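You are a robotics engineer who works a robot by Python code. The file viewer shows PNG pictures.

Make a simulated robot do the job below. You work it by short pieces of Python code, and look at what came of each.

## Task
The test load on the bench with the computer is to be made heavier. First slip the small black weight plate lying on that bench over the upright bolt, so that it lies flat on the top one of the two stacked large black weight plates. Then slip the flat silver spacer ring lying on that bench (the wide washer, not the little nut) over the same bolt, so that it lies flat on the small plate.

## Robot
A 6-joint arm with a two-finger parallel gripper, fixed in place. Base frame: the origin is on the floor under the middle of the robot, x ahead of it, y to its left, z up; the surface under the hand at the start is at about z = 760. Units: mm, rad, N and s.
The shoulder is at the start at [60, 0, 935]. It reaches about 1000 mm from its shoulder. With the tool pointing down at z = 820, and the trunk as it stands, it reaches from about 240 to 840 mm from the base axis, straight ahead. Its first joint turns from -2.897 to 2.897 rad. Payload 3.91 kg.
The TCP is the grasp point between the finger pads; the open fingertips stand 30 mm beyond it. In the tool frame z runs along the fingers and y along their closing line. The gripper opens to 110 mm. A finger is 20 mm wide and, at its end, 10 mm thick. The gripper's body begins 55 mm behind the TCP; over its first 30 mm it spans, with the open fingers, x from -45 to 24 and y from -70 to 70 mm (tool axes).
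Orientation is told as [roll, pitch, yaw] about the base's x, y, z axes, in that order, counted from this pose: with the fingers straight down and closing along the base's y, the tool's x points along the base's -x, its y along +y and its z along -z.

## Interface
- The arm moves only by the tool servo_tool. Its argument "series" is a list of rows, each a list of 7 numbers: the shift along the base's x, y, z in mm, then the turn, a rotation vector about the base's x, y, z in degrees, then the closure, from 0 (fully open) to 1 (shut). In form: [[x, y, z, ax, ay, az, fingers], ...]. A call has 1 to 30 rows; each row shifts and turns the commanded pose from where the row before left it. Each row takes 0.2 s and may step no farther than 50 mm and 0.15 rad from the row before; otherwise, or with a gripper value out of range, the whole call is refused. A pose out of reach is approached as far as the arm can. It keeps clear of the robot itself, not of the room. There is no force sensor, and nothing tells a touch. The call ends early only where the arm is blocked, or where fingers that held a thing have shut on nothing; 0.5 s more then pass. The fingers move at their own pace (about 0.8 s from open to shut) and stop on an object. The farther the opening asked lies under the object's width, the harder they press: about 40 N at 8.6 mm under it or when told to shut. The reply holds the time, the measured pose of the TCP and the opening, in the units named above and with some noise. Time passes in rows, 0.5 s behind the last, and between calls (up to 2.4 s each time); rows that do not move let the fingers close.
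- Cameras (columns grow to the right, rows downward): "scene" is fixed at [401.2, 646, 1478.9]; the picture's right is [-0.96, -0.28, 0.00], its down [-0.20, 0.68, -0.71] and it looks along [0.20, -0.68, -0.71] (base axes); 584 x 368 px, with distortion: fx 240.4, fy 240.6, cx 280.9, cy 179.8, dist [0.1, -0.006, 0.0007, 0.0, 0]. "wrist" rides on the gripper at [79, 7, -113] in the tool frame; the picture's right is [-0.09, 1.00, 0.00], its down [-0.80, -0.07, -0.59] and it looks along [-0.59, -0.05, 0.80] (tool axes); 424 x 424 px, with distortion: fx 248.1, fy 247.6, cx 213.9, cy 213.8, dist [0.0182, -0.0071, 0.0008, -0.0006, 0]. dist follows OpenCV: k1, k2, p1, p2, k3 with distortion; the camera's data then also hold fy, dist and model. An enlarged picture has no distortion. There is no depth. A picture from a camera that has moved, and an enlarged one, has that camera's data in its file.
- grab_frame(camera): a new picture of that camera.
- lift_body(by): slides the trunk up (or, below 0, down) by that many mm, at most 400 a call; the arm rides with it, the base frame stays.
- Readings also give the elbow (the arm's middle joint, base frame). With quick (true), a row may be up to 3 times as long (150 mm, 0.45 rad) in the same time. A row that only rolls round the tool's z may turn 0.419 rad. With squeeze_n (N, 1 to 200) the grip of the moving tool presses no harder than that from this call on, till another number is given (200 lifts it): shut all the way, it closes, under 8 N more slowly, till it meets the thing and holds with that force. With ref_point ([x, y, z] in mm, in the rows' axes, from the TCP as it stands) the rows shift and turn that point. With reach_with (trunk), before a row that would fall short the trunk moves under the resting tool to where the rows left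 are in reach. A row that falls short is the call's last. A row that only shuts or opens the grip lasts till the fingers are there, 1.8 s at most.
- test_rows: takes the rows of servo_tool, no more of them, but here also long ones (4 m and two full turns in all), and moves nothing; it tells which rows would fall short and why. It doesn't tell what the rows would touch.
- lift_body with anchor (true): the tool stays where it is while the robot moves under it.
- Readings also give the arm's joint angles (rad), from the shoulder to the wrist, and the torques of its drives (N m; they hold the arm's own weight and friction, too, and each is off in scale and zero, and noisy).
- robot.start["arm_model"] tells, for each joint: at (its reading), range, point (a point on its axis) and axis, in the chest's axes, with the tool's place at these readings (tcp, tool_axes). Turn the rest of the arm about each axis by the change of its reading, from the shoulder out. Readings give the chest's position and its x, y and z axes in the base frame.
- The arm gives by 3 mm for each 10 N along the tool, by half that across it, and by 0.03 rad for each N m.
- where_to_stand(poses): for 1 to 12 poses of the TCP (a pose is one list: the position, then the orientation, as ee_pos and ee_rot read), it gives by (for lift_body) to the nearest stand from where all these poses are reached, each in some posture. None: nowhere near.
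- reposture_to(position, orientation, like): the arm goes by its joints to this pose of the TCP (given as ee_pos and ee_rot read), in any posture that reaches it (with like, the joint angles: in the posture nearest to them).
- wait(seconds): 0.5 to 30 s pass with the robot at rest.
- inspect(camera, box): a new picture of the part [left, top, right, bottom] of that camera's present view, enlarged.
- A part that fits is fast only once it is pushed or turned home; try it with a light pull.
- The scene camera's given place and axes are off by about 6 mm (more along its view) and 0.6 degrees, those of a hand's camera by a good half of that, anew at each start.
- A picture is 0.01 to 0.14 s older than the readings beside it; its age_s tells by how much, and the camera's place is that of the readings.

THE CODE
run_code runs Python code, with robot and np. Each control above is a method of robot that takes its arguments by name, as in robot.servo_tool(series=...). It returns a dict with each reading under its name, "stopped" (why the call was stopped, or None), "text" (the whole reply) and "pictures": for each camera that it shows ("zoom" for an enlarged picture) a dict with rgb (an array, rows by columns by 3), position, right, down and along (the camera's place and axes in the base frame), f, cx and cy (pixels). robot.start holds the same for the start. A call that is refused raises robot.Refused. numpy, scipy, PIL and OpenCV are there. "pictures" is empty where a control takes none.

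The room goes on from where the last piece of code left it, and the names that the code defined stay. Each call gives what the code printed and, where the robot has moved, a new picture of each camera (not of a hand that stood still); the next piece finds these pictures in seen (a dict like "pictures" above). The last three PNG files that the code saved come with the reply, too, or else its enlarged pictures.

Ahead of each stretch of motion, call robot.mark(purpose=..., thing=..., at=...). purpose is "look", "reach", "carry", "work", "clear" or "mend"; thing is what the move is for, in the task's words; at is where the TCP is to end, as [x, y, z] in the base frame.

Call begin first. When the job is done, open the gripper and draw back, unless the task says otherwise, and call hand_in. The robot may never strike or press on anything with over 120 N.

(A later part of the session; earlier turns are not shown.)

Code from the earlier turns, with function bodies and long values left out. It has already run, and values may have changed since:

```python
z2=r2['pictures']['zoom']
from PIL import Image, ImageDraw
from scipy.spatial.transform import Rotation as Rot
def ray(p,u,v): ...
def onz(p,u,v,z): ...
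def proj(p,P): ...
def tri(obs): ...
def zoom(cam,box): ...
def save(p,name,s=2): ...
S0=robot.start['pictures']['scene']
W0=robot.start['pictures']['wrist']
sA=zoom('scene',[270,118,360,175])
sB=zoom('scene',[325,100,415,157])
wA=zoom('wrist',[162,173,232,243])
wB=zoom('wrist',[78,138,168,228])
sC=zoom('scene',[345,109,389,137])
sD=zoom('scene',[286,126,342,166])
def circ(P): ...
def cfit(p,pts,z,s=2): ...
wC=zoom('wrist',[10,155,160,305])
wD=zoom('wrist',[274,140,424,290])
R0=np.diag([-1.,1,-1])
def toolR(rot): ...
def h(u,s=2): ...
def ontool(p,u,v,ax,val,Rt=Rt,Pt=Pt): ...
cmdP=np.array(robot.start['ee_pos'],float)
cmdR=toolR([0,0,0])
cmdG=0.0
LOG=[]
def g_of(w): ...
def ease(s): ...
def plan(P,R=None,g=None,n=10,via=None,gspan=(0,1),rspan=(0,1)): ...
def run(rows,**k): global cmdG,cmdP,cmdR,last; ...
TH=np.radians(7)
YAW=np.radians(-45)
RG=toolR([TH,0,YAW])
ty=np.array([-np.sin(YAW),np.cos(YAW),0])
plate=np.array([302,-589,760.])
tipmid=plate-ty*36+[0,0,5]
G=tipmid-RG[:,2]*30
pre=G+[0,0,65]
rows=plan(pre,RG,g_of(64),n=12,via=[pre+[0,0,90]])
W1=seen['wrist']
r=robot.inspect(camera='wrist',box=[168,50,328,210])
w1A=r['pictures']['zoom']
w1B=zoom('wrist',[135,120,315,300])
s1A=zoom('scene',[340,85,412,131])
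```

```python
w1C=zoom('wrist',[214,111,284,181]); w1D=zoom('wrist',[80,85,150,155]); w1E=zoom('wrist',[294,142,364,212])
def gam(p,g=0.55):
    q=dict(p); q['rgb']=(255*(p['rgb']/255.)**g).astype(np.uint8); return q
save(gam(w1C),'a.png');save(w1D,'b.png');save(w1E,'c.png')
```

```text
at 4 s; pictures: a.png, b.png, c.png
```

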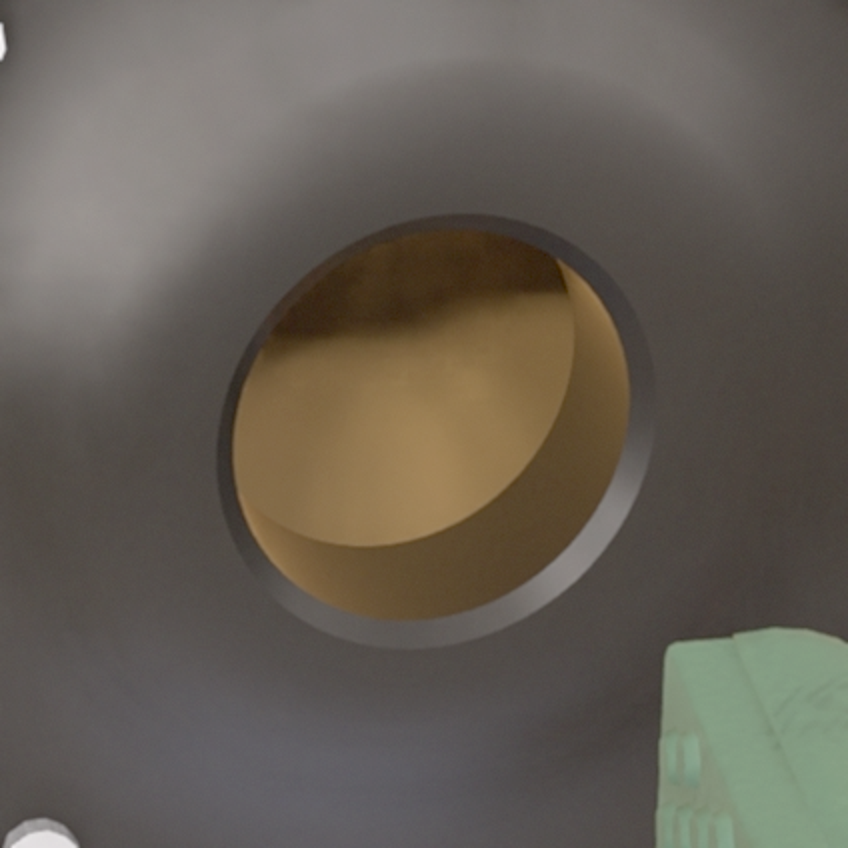

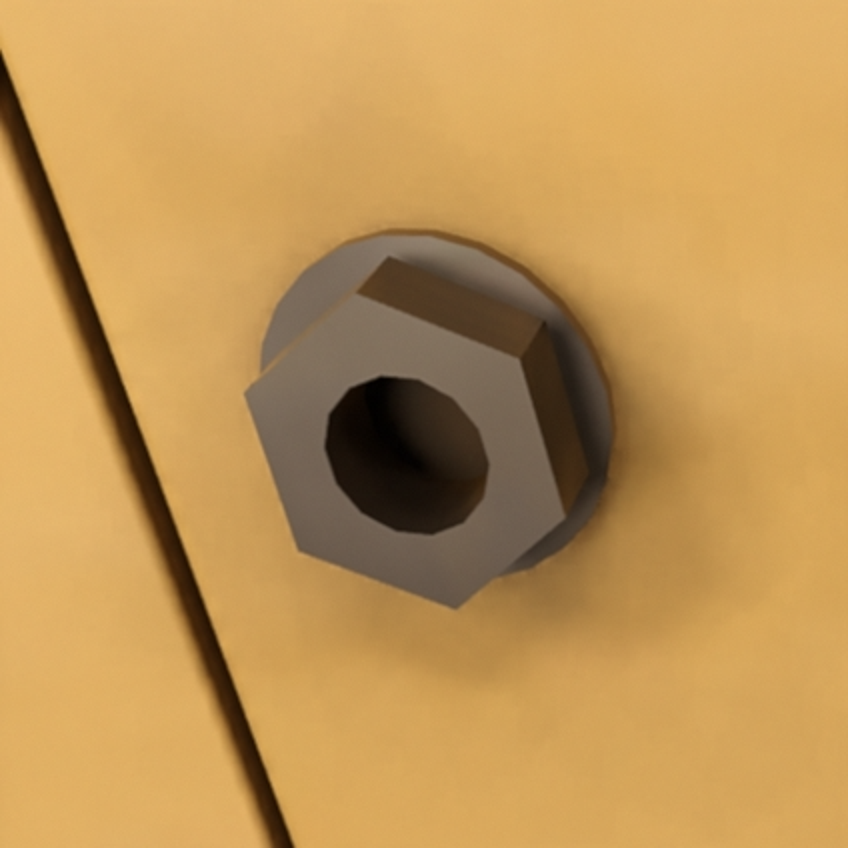

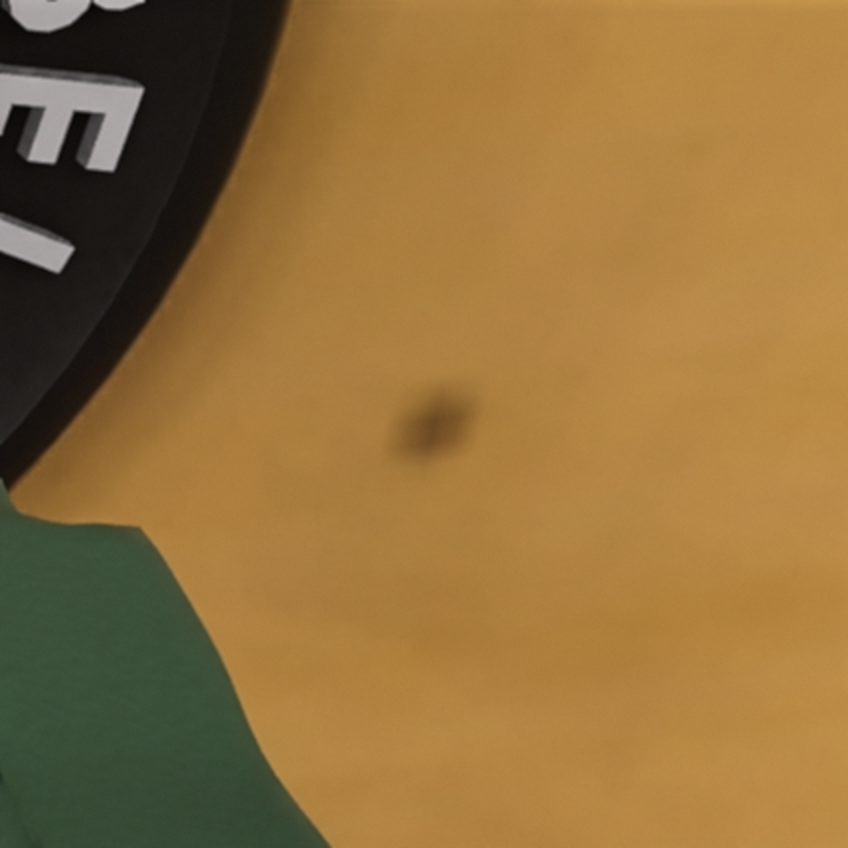

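```python
from scipy.optimize import least_squares
POSE={0:(np.array(robot.start['ee_pos']),toolR(robot.start['ee_rot']),robot.start['grip_width']),1:(np.array(last['ee_pos']),toolR(last['ee_rot']),last['grip_width'])}
def camR(p):
    M=np.stack([p['right'],p['down'],p['along']],1);U,_,V=np.linalg.svd(M);return U@V
for k,p in ((0,W0),(1,W1)):
    P,R,_=POSE[k]; print((R.T@(p['position']-P)).round(2),(R.T@camR(p)).round(4).tolist())
CT=POSE[1][1].T@(W1['position']-POSE[1][0]); CT=(CT+POSE[0][1].T@(W0['position']-POSE[0][0]))/2
CR=Rot.from_matrix([POSE[1][1].T@camR(W1),POSE[0][1].T@camR(W0)]).mean().as_matrix()
# observations: (name, picture, pose id or 's', u, v (2x px), sigma in 2x px)
OBS=[('dot',wB,0,477,272,1.5),('dot',w1A,1,376,240,1.5),
('knot',wB,0,680,786,2),('knot',wC,0,789,377,2),('knot',w1E,1,433,427,4),('knot',sC,'s',46,400,2),('knot',sB,'s',288,315,1.5),
('nut',w1D,1,407,455,2),('nut',z2,0,61,118.5,2),('nut',sC,'s',1047,291,2),('nut',s1A,'s',737,556,1.5),
('washer',wA,0,420.5,451,1.5),('washer',sB,'s',336,435,1.5),('washer',sC,'s',146,645,2),('washer',sA,'s',1034,207,1.5),
('knot2',sB,'s',926,526,1.5),('knot2',W0,0,334.5,172,1.5),
('hole',w1C,1,434,429,3),('hole',sC,'s',563,331,4),
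('B',wB,0,603,422,2.5),('B',w1A,1,604,297,2),('B',sC,'s',560,434,4),
('two',wB,0,422,268,2.5),('two',w1A,1,318,275,2),
]
# finger corners: (tool point fn of opening, picture, cam id, pose id, u,v,sigma)
FOBS=[((10,-1),wC,0,0,680,118,3),((-10,-1),wC,0,0,727,258,4),((10,1),wD,0,0,188,122,3),((-10,1),wD,0,0,168,268,4),
((10,-1),w1B,1,1,150,250,3),((-10,-1),w1B,1,1,177,365,4),((10,1),w1B,1,1,632,208,3),((-10,1),w1B,1,1,625,333,5),
((10,-1),s1A,'s',1,651,407,3),((-10,-1),s1A,'s',1,611,383,3)]
def fixcam(p,cid,X):
    q=dict(p)
    if cid=='s':
        R=Rot.from_rotvec(X['sr']).as_matrix()@camR(S0); q['position']=S0['position']+X['st']
    else:
        P,Rk=tpose(cid,X)
        R=Rk@Rot.from_rotvec(X['wr']).as_matrix()@CR; q['position']=P+Rk@(CT+X['wt'])
    q['right'],q['down'],q['along']=R.T; return q
def tpose(k,X):
    P,R,_=POSE[k]; d=X.get(('p',k),np.zeros(6))
    return P+d[:3],Rot.from_rotvec(d[3:]).as_matrix()@R
def bundle(show=True):
    names=sorted({o[0] for o in OBS})
    keys=[('wt',3,3.),('wr',3,.006),('st',3,7.),('sr',3,.01),('fin',3,.7)]+[(('p',k),6,np.array([.4]*3+[.0012]*3)) for k in POSE]
    x0=[np.zeros(n) for _,n,_ in keys]
    for nm in names: x0.append(tri([(o[1],h(o[3]),h(o[4])) for o in OBS if o[0]==nm])[0])
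    def un(x):
        X={};i=0
        for k,n,_ in keys: X[k]=x[i:i+n];i+=n
        for nm in names: X[nm]=x[i:i+3];i+=3
        return X
    def res(x):
        X=un(x);r=[]
        for nm,p,c,u,v,s in OBS: r+=list((proj(fixcam(p,c,X),X[nm])[0]-[h(u),h(v)])*2/s)
        for (fx,sg),p,c,k,u,v,s in FOBS:
            P,R=tpose(k,X);f=X['fin'];Q=P+R@np.array([fx+np.sign(fx)*f[0]*.5,sg*(POSE[k][2]/2+f[1]*.6),29.5+f[2]])
            r+=list((proj(fixcam(p,c,X),Q)[0]-[h(u),h(v)])*2/s)
        r.append((X['knot'][2]-X['knot2'][2])/.3)
        for k,n,s in keys: r+=list(X[k]/s)
        return np.array(r)
    s=least_squares(res,np.concatenate(x0),x_scale='jac');X=un(s.x);E=un(np.sqrt(np.diag(np.linalg.inv(s.jac.T@s.jac))))
    if show:
        for k in X: print(k,X[k].round(4 if k in('wr','sr') or isinstance(k,tuple) else 1),'+-',E[k].round(3 if k in('wr','sr') else 1))
        print(s.fun[:2*(len(OBS)+len(FOBS))].round(1))
    return X
X=bundle()
```

```text
[  79.41    7.69 -113.71] [[-0.0883, -0.8002, -0.5932], [0.9961, -0.0721, -0.0511], [-0.0019, -0.5954, 0.8035]]
[  80.99    7.25 -113.31] [[-0.0874, -0.8004, -0.5931], [0.9962, -0.0709, -0.0511], [-0.0012, -0.5953, 0.8035]]
wt [ 0.1 -2.7 -0.5] +- [0.6 0.5 1. ]
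wr [ 0.005  -0.0004  0.0033] +- [0.002 0.003 0.002]
st [1.9 2.5 1.7] +- [5.2 5.2 5.4]
sr [-0.0058 -0.0132  0.0021] +- [0.004 0.004 0.003]
fin [-0.8  0.9  0.1] +- [0.3 0.4 0.7]
('p', 0) [ 0.0795 -0.1207  0.0647 -0.0004 -0.     -0.    ] +- [0.4 0.4 0.4 0.  0.  0. ]
('p', 1) [-8.570e-02  1.125e-01 -7.020e-02  1.000e-04 -1.000e-04  1.000e-04] +- [0.4 0.4 0.4 0.  0.  0. ]
B [ 300.6 -553.4  775.2] +- [0.7 0.6 1.3]
dot [ 268.7 -569.3  772.9] +- [0.7 0.5 1.5]
hole [ 302.5 -592.2  776.4] +- [0.7 0.6 1.4]
knot [ 401.4 -566.4  759.4] +- [0.9 0.8 1.2]
knot2 [ 150.1 -479.2  759.4] +- [0.9 1.2 1.2]
nut [ 206.2 -644.2  771.3] +- [0.6 0.7 1.3]
two [ 264.6 -577.6  776.8] +- [0.8 0.6 1.9]
washer [ 373.7 -463.9  770.3] +- [0.9 0.7 1.3]
[ 0.5  1.  -0.9 -0.3 -0.1 -0.6 -0.1 -0.6  0.3 -0.1 -0.2 -0.3 -0.5 -0.4
  0.1 -0.1 -0.6  0.3  1.   0.  -1.1  0.2 -0.1  0.2  0.3  0.  -0.3 -0.1
  0.4  0.6 -0.2 -0.1  0.1 -0.5  0.   0.   0.1  0.1 -0.1  0.1  0.2  0.2
  0.7  0.7 -0.5 -0.8  0.6  0.2  0.1 -0.3 -0.4 -0.3  0.4 -0.4  0.   0.8
  0.6 -0.4  0.4  0.4 -0.9  0.5 -0.2 -0.   0.2 -0.1 -0.5 -0.4]
at 4 s; pictures: none, as the robot has not moved
```

```python
CT=np.array([79.,7,-113])
def pose_from(p,w):
    R=camR(p)@CR.T; return (p['position']-R@CT,R,w)
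POSE[0]=pose_from(W0,110.0); POSE[1]=pose_from(W1,63.8)
print(POSE[0][0],POSE[1][0])
X=bundle()
c=fixcam(w1C,1,X)
print('chamfer top',cfit(c,[(217,455),(655,400),(470,213),(410,649),(285,295),(590,565),(600,265),(270,592)],777))
print('wall top',cfit(c,[(232,450),(630,395),(465,231),(405,620),(559,260),(560,552),(285,575),(300,297)],776))
for zz in (759,760,761,762): print('wall bottom',zz,cfit(c,[(559,262),(575,330),(550,430),(480,507),(360,546),(280,526),(243,497)],zz))
c=fixcam(w1A,1,X)
for zz in (767,769,771): print('outline',zz,cfit(c,[(35,460),(806,390),(460,44),(385,825),(150,190),(700,150),(130,700),(740,615)],zz))
print('rim in',cfit(c,[(86,480),(490,118),(200,238),(578,132),(300,167)],776))
```

```text
[ 169.69813488 -406.50583958 1057.61700013] [ 273.63884816 -616.64405212  861.44094243]
wt [ 0.6 -2.4 -0.6] +- [0.6 0.4 1. ]
wr [0.0037 0.0018 0.0033] +- [0.002 0.003 0.002]
st [1.1 0.6 0.4] +- [5.2 5.2 5.4]
sr [-0.0056 -0.0127  0.0018] +- [0.004 0.004 0.003]
fin [-0.9  0.7  0.1] +- [0.3 0.4 0.7]
('p', 0) [ 3.29e-02 -1.01e-01  3.68e-02 -3.00e-04  1.00e-04  0.00e+00] +- [0.4 0.4 0.4 0.  0.  0. ]
('p', 1) [-0.0366  0.099  -0.0382  0.0001 -0.0001 -0.    ] +- [0.4 0.4 0.4 0.  0.  0. ]
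B [ 299.3 -552.   775.7] +- [0.7 0.6 1.3]
dot [ 267.6 -567.8  773.4] +- [0.7 0.5 1.5]
hole [ 301.2 -590.6  776.8] +- [0.7 0.6 1.4]
knot [ 399.8 -564.9  759.9] +- [0.9 0.8 1.2]
knot2 [ 149.2 -478.   759.9] +- [0.9 1.2 1.2]
nut [ 205.2 -642.5  771.8] +- [0.6 0.7 1.3]
two [ 263.4 -576.2  777.3] +- [0.8 0.6 1.9]
washer [ 372.3 -462.7  770.8] +- [0.9 0.7 1.3]
[ 0.5  0.9 -0.8 -0.3 -0.  -0.5 -0.  -0.5  0.3  0.1 -0.1 -0.2 -0.4 -0.3
 -0.  -0.1 -0.5  0.4  0.9 -0.  -1.2  0.2 -0.   0.1  0.3  0.  -0.3 -0.2
  0.4  0.5 -0.3 -0.  -0.  -0.5  0.   0.1  0.2  0.2 -0.1  0.1  0.2  0.3
  0.7  0.7 -0.5 -0.9  0.6  0.2  0.4 -0.2 -0.2 -0.2  0.1 -0.6 -0.2  0.7
  0.2 -0.4  0.   0.5 -0.4  0.4  0.1 -0.1  0.4 -0.2 -0.3 -0.5]
chamfer top (array([ 301.9, -591. ]), np.float64(31.2), array([-0. , -0.1,  0. ,  0.1, -0. ,  0. ,  0. , -0. ]))
wall top (array([ 301.6, -591. ]), np.float64(28.1), array([ 0.1,  0.1, -0.1, -0. ,  0. , -0.1,  0. , -0. ]))
wall bottom 759 (array([ 302.8, -591.3]), np.float64(28.8), array([-0. ,  0. ,  0. , -0.1,  0. ,  0. , -0. ]))
wall bottom 760 (array([ 302.4, -591.2]), np.float64(28.6), array([-0. ,  0. ,  0. , -0.1,  0. ,  0. , -0. ]))
wall bottom 761 (array([ 301.9, -591.1]), np.float64(28.5), array([-0. ,  0. ,  0. , -0.1,  0. ,  0. , -0. ]))
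wall bottom 762 (array([ 301.5, -591. ]), np.float64(28.4), array([-0. ,  0. ,  0. , -0.1,  0. ,  0. , -0. ]))
outline 767 (array([ 303.6, -591. ]), np.float64(127.4), array([ 0.8, -0. ,  0.5,  1. ,  0.8, -1.4, -2.2,  0.5]))
outline 769 (array([ 302.7, -590.8]), np.float64(126.2), array([ 0.8, -0. ,  0.4,  1. ,  0.8, -1.4, -2.2,  0.5]))
outline 771 (array([ 301.8, -590.6]), np.float64(125.0), array([ 0.8, -0. ,  0.4,  1. ,  0.8, -1.3, -2.2,  0.5]))
rim in (array([ 303.5, -591.5]), np.float64(113.1), array([-0. , -0. ,  0.2,  0. , -0.2]))
at 4 s; pictures: none, as the robot has not moved
```

```python
plate=np.array([301.8,-591,772.3])
G=plate-RG@np.array([0,36.5,27.8]); print(G)
off=POSE[1][0]-cmdP; print(off)
robot.mark(purpose='reach',thing='small black weight plate',at=G.round(0).tolist())
r=run(plan(G-off,n=7,via=[G-off+[0,0,45],G-off+[0,0,30]]))
w2A=zoom('wrist',[135,90,355,310]); w2B=zoom('wrist',[228,120,328,220]); s2A=zoom('scene',[340,95,400,133])
save(gam(w2A,.7),'a.png');save(gam(w2B),'b.png');save(s2A,'c.png')
POSE[2]=pose_from(w2A,63.8); print(POSE[2][0])
```

```text
[ 273.78732685 -619.01267315  795.44455198]
[-0.32006855  0.39703117  1.66455788]
time_s: 5.2
ee_pos: [274.1, -620.0, 795.9]
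ee_rot: [0.126, 0.003, -0.784]
grip_width: 63.4
joint angles: [1.173, 1.058, 0.0, 0.902, 0.119, 1.232, -0.433]
joint torques: [0.04, -25.17, -0.55, -8.17, -1.0, -0.1, 0.2]
elbow: [196.2, -325.6, 1191.6]
joints allow a turn about the tool's z of: [3.316, -2.443]
trunk travel left (down, up): [-350.0, 190.0]
chest position: [0.5, -2.5, 935.5]
chest axes: [[1.0, 0.0, -0.0004], [0.0, 1.0, 0.0023], [0.0004, -0.0023, 1.0]]
stopped None cmd [ 274.1 -619.4  793.8] [ 0.122  0.    -0.785]
[ 273.76892772 -618.07036651  794.66356803]
at 5 s; pictures: scene, wrist, a.png, b.png, c.png
```

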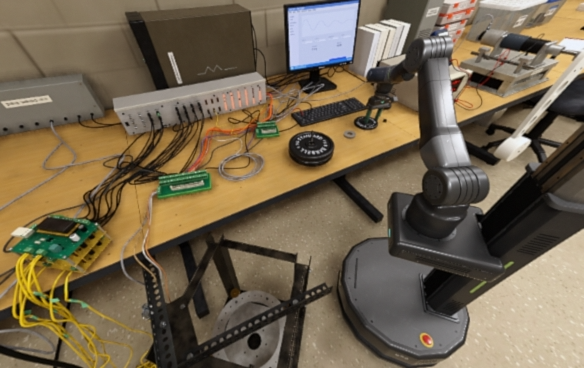

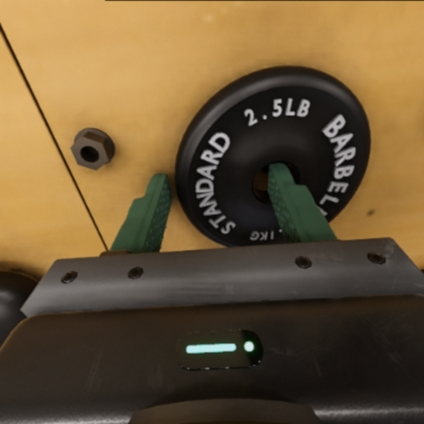

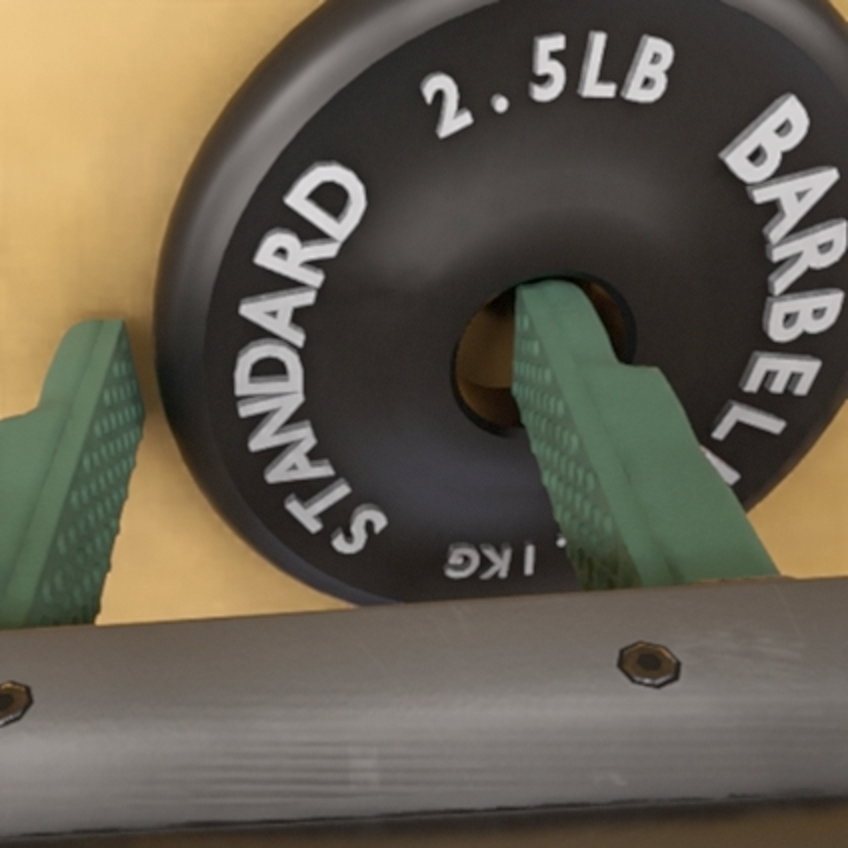

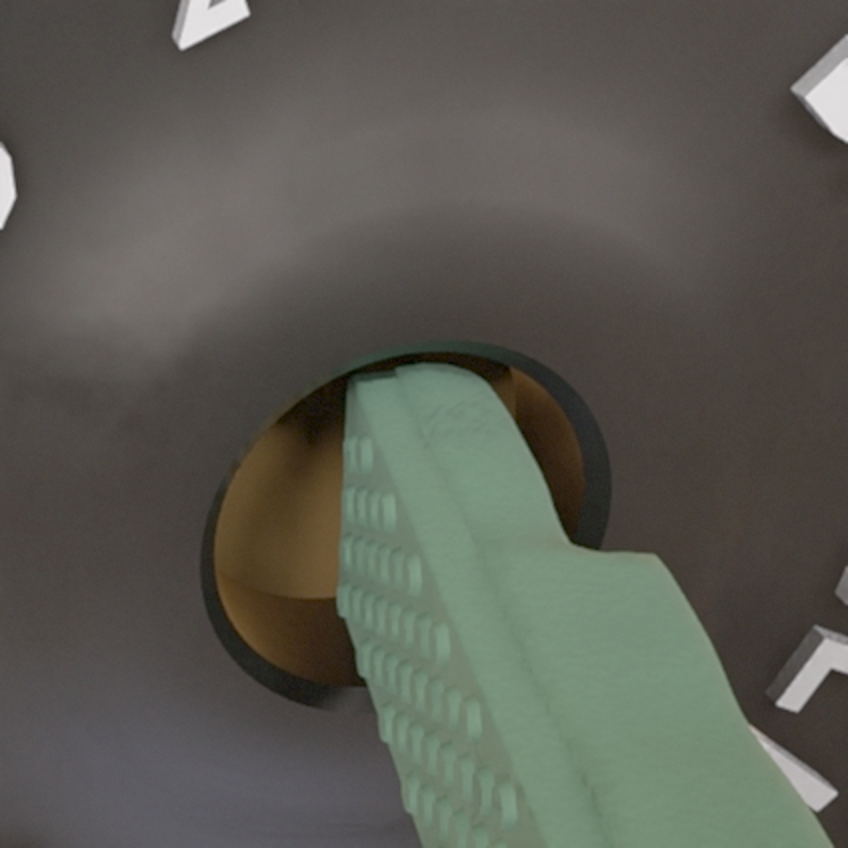

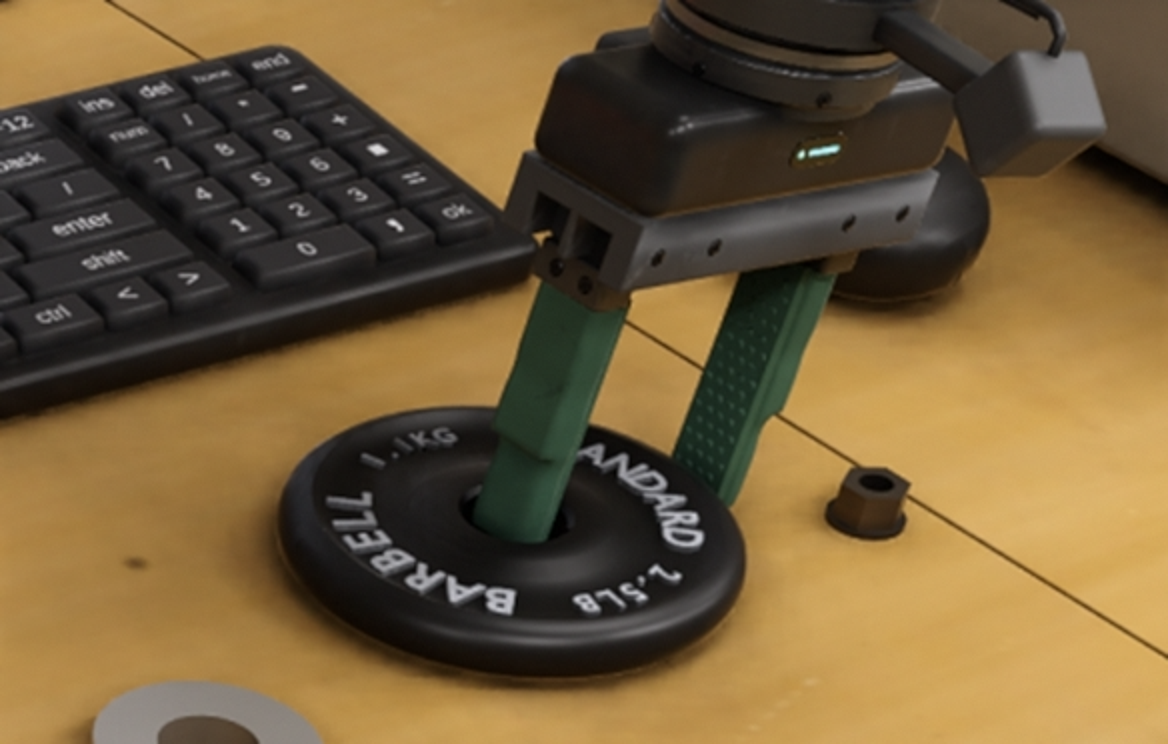

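```python
W2=seen['wrist']
print(W2['position'],w2A['position'],w2B['position'])
def avgpose(p,r,w):
    P,R,_=pose_from(p,w); return ((P+np.array(r['ee_pos']))/2,Rot.from_matrix([R,toolR(r['ee_rot'])]).mean().as_matrix(),w)
POSE[0]=avgpose(W0,robot.start,110); POSE[1]=avgpose(W1,LOG[0][2],63.7); POSE[2]=avgpose(w2A,LOG[1][2],63.7)
w2C=zoom('wrist',[58,114,128,184]); w2D=zoom('wrist',[170,55,390,275])
save(w2C,'a.png');save(w2D,'b.png')
OBS+=[('dot',w2A,2,499,104,1.5),('B',w2B,2,791,89,3),('two',w2B,2,180,50,3)]
X=bundle()
c=fixcam(w2B,2,X)
print('chamfer top',cfit(c,[(200,565),(612,480),(460,340),(330,710),(240,668),(570,385),(240,455),(601,547)],777))
print(tpose(2,X)[0])
```

```text
[ 213.3 -567.5  908. ] [ 213.3 -567.5  908. ] [ 213.3 -567.5  908. ]
wt [ 0.7 -2.2 -0.9] +- [0.6 0.4 1. ]
wr [0.005  0.0022 0.0035] +- [0.002 0.003 0.002]
st [1.8 2.8 0.5] +- [5.2 5.2 5.4]
sr [-0.0062 -0.0124  0.0019] +- [0.004 0.004 0.003]
fin [-0.9  0.9  0.1] +- [0.3 0.4 0.7]
('p', 0) [ 0.0403 -0.0774  0.028  -0.0003  0.0001  0.    ] +- [0.4 0.4 0.4 0.  0.  0. ]
('p', 1) [-3.045e-01 -1.565e-01 -2.868e-01 -2.000e-04  1.000e-04  1.000e-04] +- [0.3 0.3 0.4 0.  0.  0. ]
('p', 2) [ 2.583e-01  2.246e-01  2.572e-01  2.000e-04 -1.000e-04 -1.000e-04] +- [0.3 0.3 0.4 0.  0.  0. ]
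B [ 299.7 -553.1  774.4] +- [0.6 0.5 1.2]
dot [ 267.9 -568.8  773. ] +- [0.6 0.4 1.5]
hole [ 301.6 -591.7  776. ] +- [0.7 0.5 1.3]
knot [ 400.4 -565.9  759. ] +- [0.8 0.7 1.2]
knot2 [ 149.3 -478.9  759. ] +- [0.8 1.2 1.2]
nut [ 205.3 -643.7  771. ] +- [0.5 0.6 1.3]
two [ 263.7 -577.2  776.2] +- [0.7 0.4 1.8]
washer [ 372.9 -463.5  769.9] +- [0.9 0.6 1.3]
[ 0.4  1.6 -0.4  0.  -0.  -0.5 -0.  -0.5  0.3  0.1 -0.1 -0.3 -0.4 -0.4
  0.  -0.1 -0.5  0.3  0.9 -0.  -1.2  0.2 -0.   0.1  0.3  0.  -0.3 -0.2
  0.4  0.5 -0.3 -0.  -0.  -0.6  0.   0.   0.1  0.1 -0.1 -0.4 -0.8  0.2
  0.6  1.1 -0.3 -1.3  0.2 -0.2 -0.7 -0.7  0.8  0.3  0.3  0.5  0.5 -0.3
 -0.1 -0.3  0.1 -0.5 -0.2  0.8  0.2 -0.4  0.1  0.4 -0.5  0.5  0.  -0.1
  0.4 -0.4 -0.3 -0.6]
chamfer top (array([ 301.9, -592. ]), np.float64(31.1), array([ 0.1,  0. ,  0.1, -0.1,  0.1,  0. , -0.1, -0. ]))
[ 274.19277394 -618.81057248  795.53896878]
at 5 s; pictures: a.png, b.png
```

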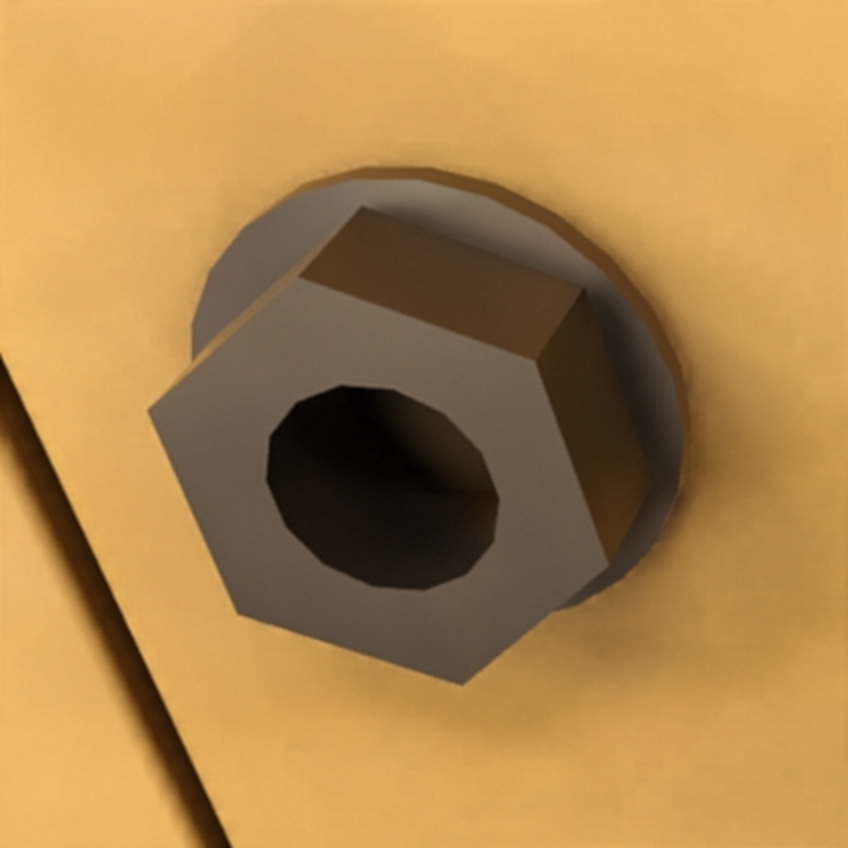

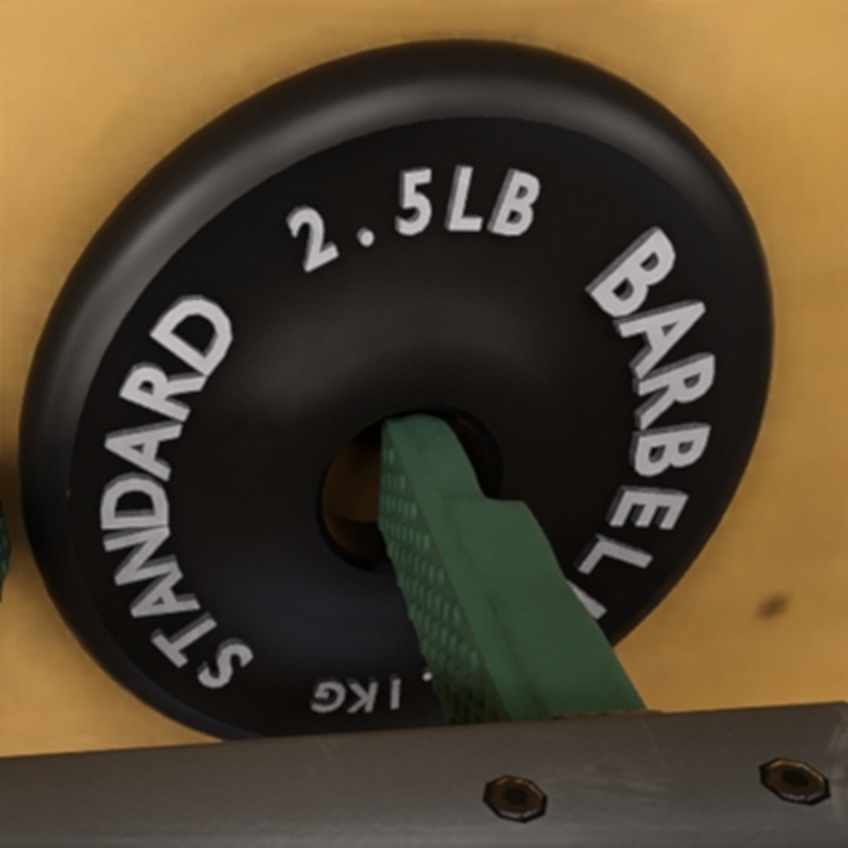

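```python
OBS+=[('nut',w2C,2,382,487,2.5),('knot',w2D,2,772,607,2)]
X=bundle(False); print(X['knot'],X['hole'],tpose(2,X)[0])
r=run([[0,0,-1.0,0,0,0,1.0],[0,0,0,0,0,0,1.0],[0,0,0,0,0,0,1.0],[0,0,0,0,0,0,1.0]])
w3D=zoom('wrist',[170,55,390,275]); w3B=zoom('wrist',[228,120,328,220]); s3A=zoom('scene',[340,95,400,133])
save(w3D,'a.png');save(gam(w3B),'b.png');save(s3A,'c.png')
POSE[3]=avgpose(w3D,r,r['grip_width']); print(POSE[3][0])
```

```text
[ 400.32728752 -565.90567544  759.01877643] [ 301.57783707 -591.68984934  776.12313685] [ 274.23118142 -618.77985194  795.46276512]
time_s: 6.3
ee_pos: [273.8, -620.4, 795.7]
ee_rot: [0.119, 0.004, -0.786]
grip_width: 54.5
joint angles: [1.173, 1.058, 0.0, 0.902, 0.117, 1.229, -0.429]
joint torques: [-0.83, -23.45, -0.36, -7.85, -0.85, 0.09, 0.05]
elbow: [196.2, -325.6, 1191.6]
joints allow a turn about the tool's z of: [3.316, -2.443]
trunk travel left (down, up): [-350.0, 190.0]
chest position: [0.4, -2.4, 935.5]
chest axes: [[1.0, 0.0, -0.0003], [0.0, 1.0, 0.0022], [0.0003, -0.0022, 1.0]]
stopped None cmd [ 274.1 -619.4  792.8] [ 0.122  0.    -0.785]
[ 274.3465221  -619.65856563  795.38778476]
at 6 s; pictures: scene, wrist, a.png, b.png, c.png
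```

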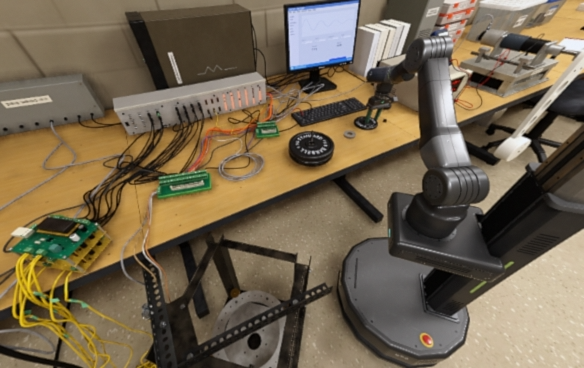

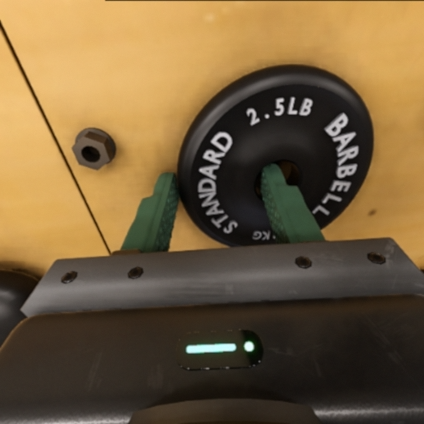

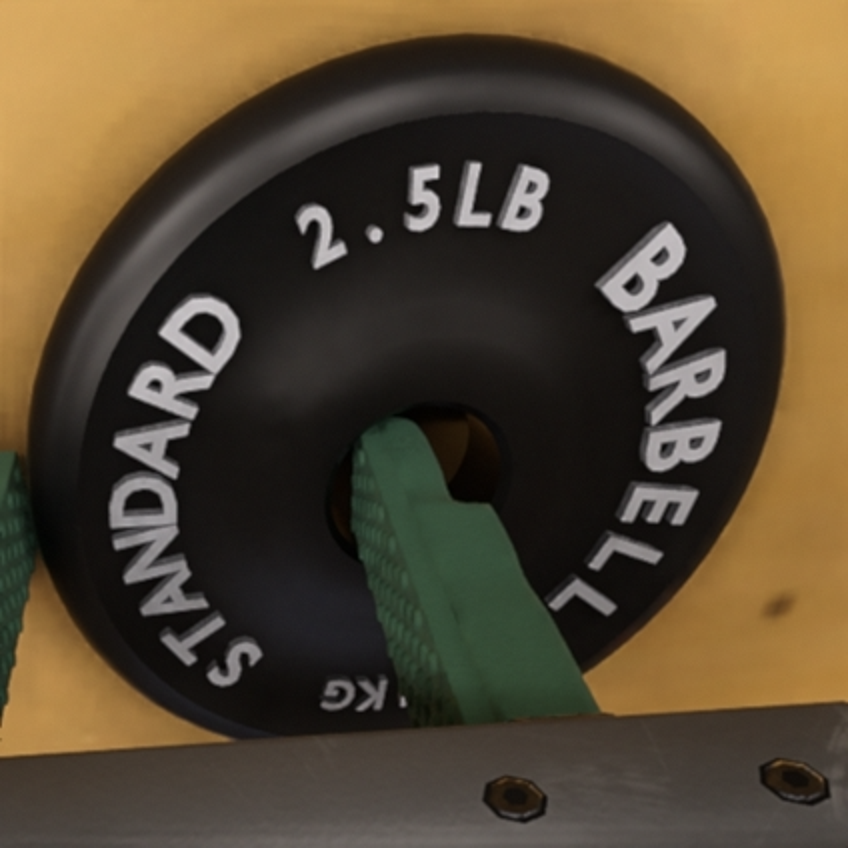

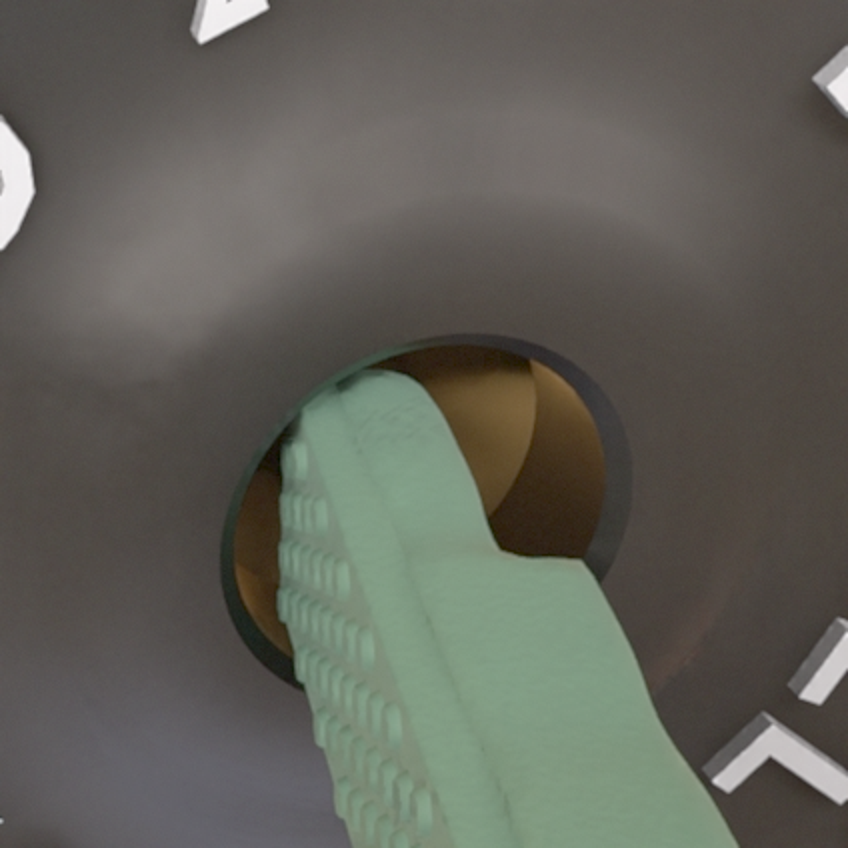

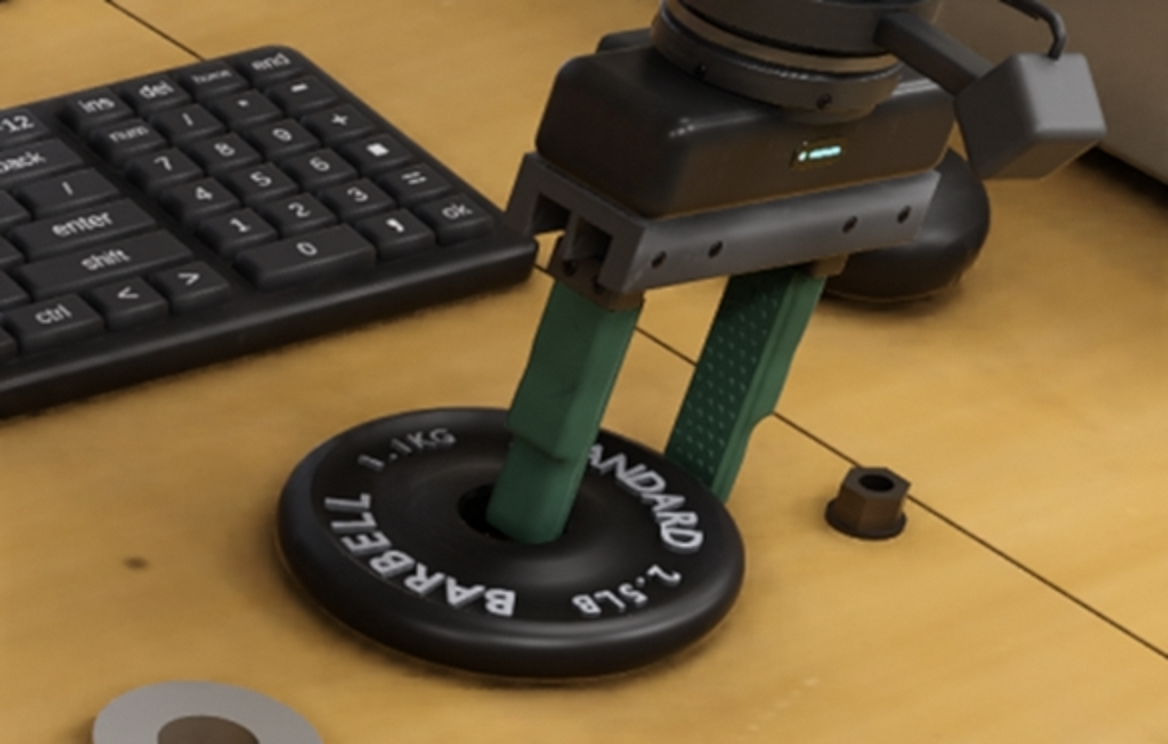

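```python
c=fixcam(sD,'s',X); cA=fixcam(sA,'s',X); cw=fixcam(wD,0,X)
for zz in (805,810,815,820):
    ctr=cfit(c,[(472,315),(599,320),(537,280),(534,355)],zz)[0]
    o,d=ray(c,h(554),h(93)); t=((ctr-o[:2])@d[:2])/(d[:2]@d[:2])
    print(zz,ctr,'bolt top',(o+t*d).round(1),'front bottom r',[round(np.linalg.norm(onz(cA,h(540),h(633),q)[:2]-ctr),1) for q in (759,763)],
      'side r',np.linalg.norm(onz(cA,h(238),h(420),773)[:2]-ctr).round(1),'wrist r',[round(np.linalg.norm(onz(cw,h(u),h(v),763)[:2]-ctr),1) for u,v in ((190,496),(20,548),(300,510))])
robot.mark(purpose='carry',thing='small black weight plate',at=[505,-300,850])
r=run(plan(cmdP+[0,0,22],n=5))
w4D=zoom('wrist',[170,55,390,275]); w4B=zoom('wrist',[228,120,328,220]); s4A=zoom('scene',[340,95,400,133])
save(w4D,'a.png');save(gam(w4B),'b.png');save(s4A,'c.png')
POSE[4]=avgpose(w4D,r,r['grip_width']); print(POSE[4][0])
```

```text
805 [ 538.4 -283.2] bolt top [ 539.1 -283.1  871.1] front bottom r [np.float64(114.9), np.float64(119.5)] side r 109.4 wrist r [np.float64(105.5), np.float64(76.0), np.float64(122.1)]
810 [ 537.4 -276.3] bolt top [ 538.1 -276.2  875.6] front bottom r [np.float64(108.0), np.float64(112.6)] side r 107.8 wrist r [np.float64(101.7), np.float64(76.8), np.float64(116.5)]
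815 [ 536.4 -269.3] bolt top [ 537.1 -269.2  880.2] front bottom r [np.float64(101.0), np.float64(105.5)] side r 106.7 wrist r [np.float64(98.3), np.float64(78.2), np.float64(111.0)]
820 [ 535.4 -262.4] bolt top [ 536.1 -262.3  884.7] front bottom r [np.float64(94.0), np.float64(98.6)] side r 106.0 wrist r [np.float64(95.3), np.float64(80.3), np.float64(105.7)]
time_s: 7.8
ee_pos: [274.1, -618.3, 815.8]
ee_rot: [0.118, 0.001, -0.783]
grip_width: 54.5
joint angles: [1.173, 1.028, 0.0, 0.899, 0.115, 1.26, -0.426]
joint torques: [-0.3, -30.76, -0.76, -11.98, -1.0, 0.22, 0.15]
elbow: [195.9, -316.6, 1202.0]
joints allow a turn about the tool's z of: [3.316, -2.443]
trunk travel left (down, up): [-350.0, 190.0]
chest position: [1.1, -3.5, 935.6]
chest axes: [[1.0, 0.0, -0.0008], [0.0, 1.0, 0.0031], [0.0008, -0.0031, 1.0]]
stopped None cmd [ 274.1 -619.4  814.8] [ 0.122  0.    -0.785]
[ 273.74746583 -618.93745976  816.06596489]
at 8 s; pictures: scene, wrist, a.png, b.png, c.png
```

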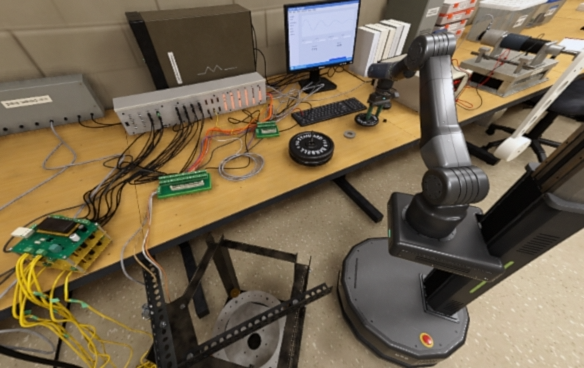

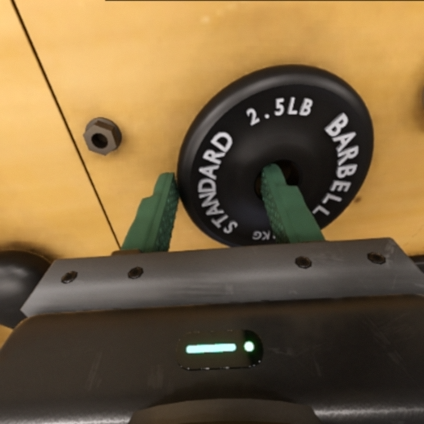

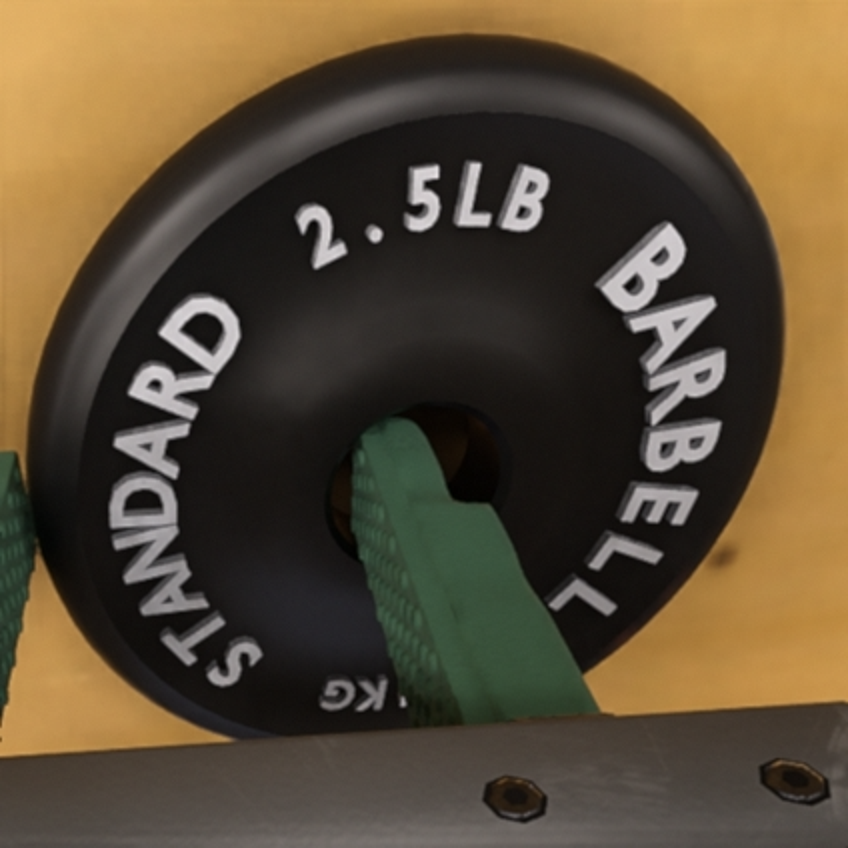

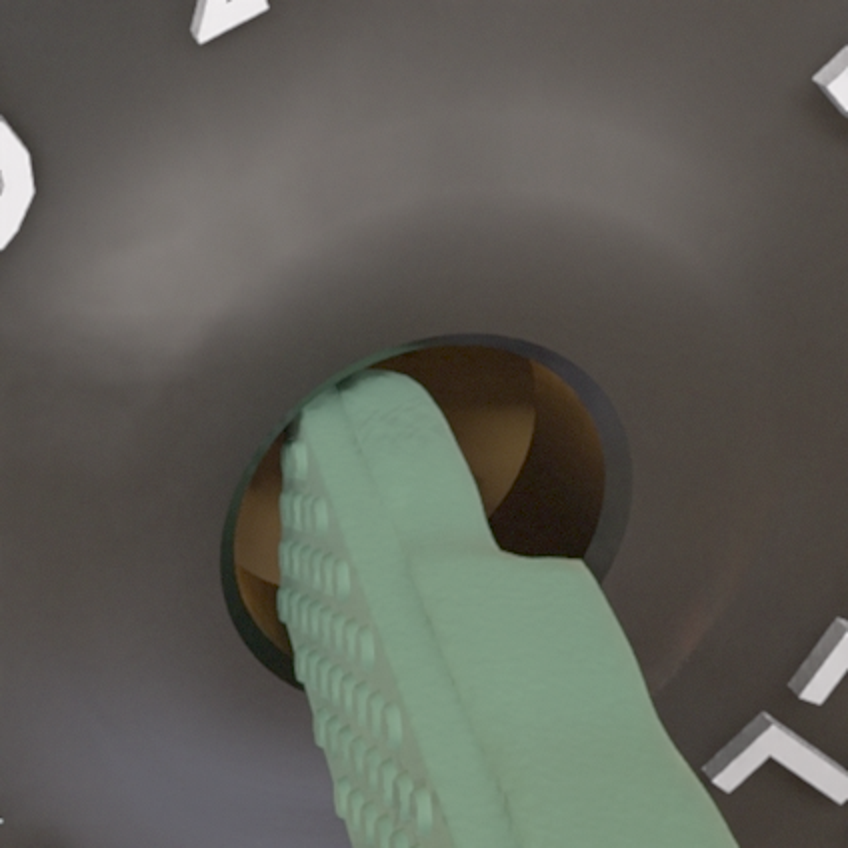

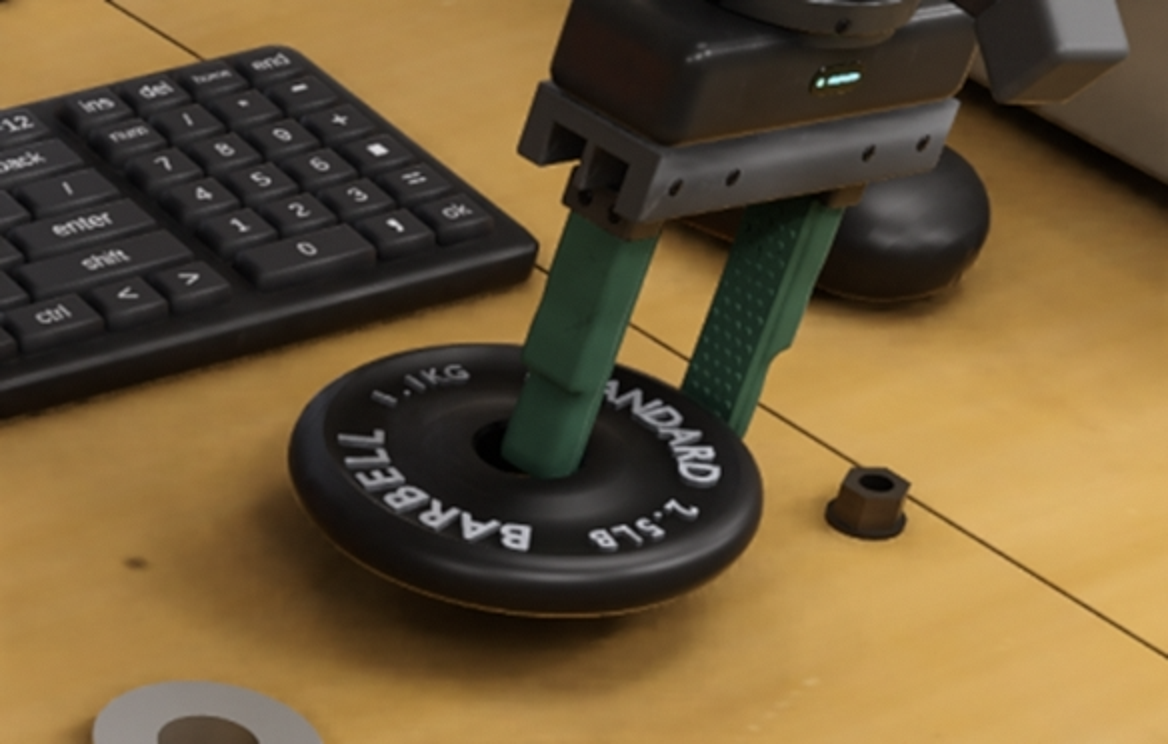

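```python
pts=[(0,556),(20,546),(50,528),(100,506),(150,497),(190,495),(240,497),(290,507)]
for zz in (763,770,780,790): print(zz,cfit(cw,pts,zz),[onz(cw,h(u),h(v),zz)[:2].round(0) for u,v in (pts[0],pts[4],pts[-1])])
im=Image.fromarray(gam(wD,.7)['rgb']).crop((0,220,200,320)).resize((1200,600),Image.BICUBIC); im.save('a.png')
im=Image.fromarray(gam(W0,.7)['rgb']).crop((240,205,360,265)).resize((1200,600),Image.BICUBIC); im.save('b.png')
sF=zoom('scene',[278,126,346,172]); save(gam(sF,.6),'c.png')
```

```text
763 (array([ 534.9, -242.1]), np.float64(185.5), array([ 0.6, -0.9, -0.2,  1.1,  0.1, -0.7, -0.4,  0.5])) [array([ 468., -307.]), array([ 443., -252.]), array([ 452., -199.])]
770 (array([ 527.3, -244.8]), np.float64(182.3), array([ 0.6, -0.9, -0.2,  1.1,  0.1, -0.7, -0.4,  0.5])) [array([ 461., -308.]), array([ 437., -255.]), array([ 446., -202.])]
780 (array([ 516.4, -248.8]), np.float64(177.8), array([ 0.6, -0.9, -0.2,  1. ,  0.1, -0.7, -0.4,  0.5])) [array([ 452., -311.]), array([ 428., -258.]), array([ 437., -207.])]
790 (array([ 505.5, -252.7]), np.float64(173.3), array([ 0.6, -0.8, -0.2,  1. ,  0. , -0.7, -0.4,  0.4])) [array([ 443., -313.]), array([ 419., -262.]), array([ 428., -212.])]
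at 8 s; pictures: a.png, b.png, c.png
```

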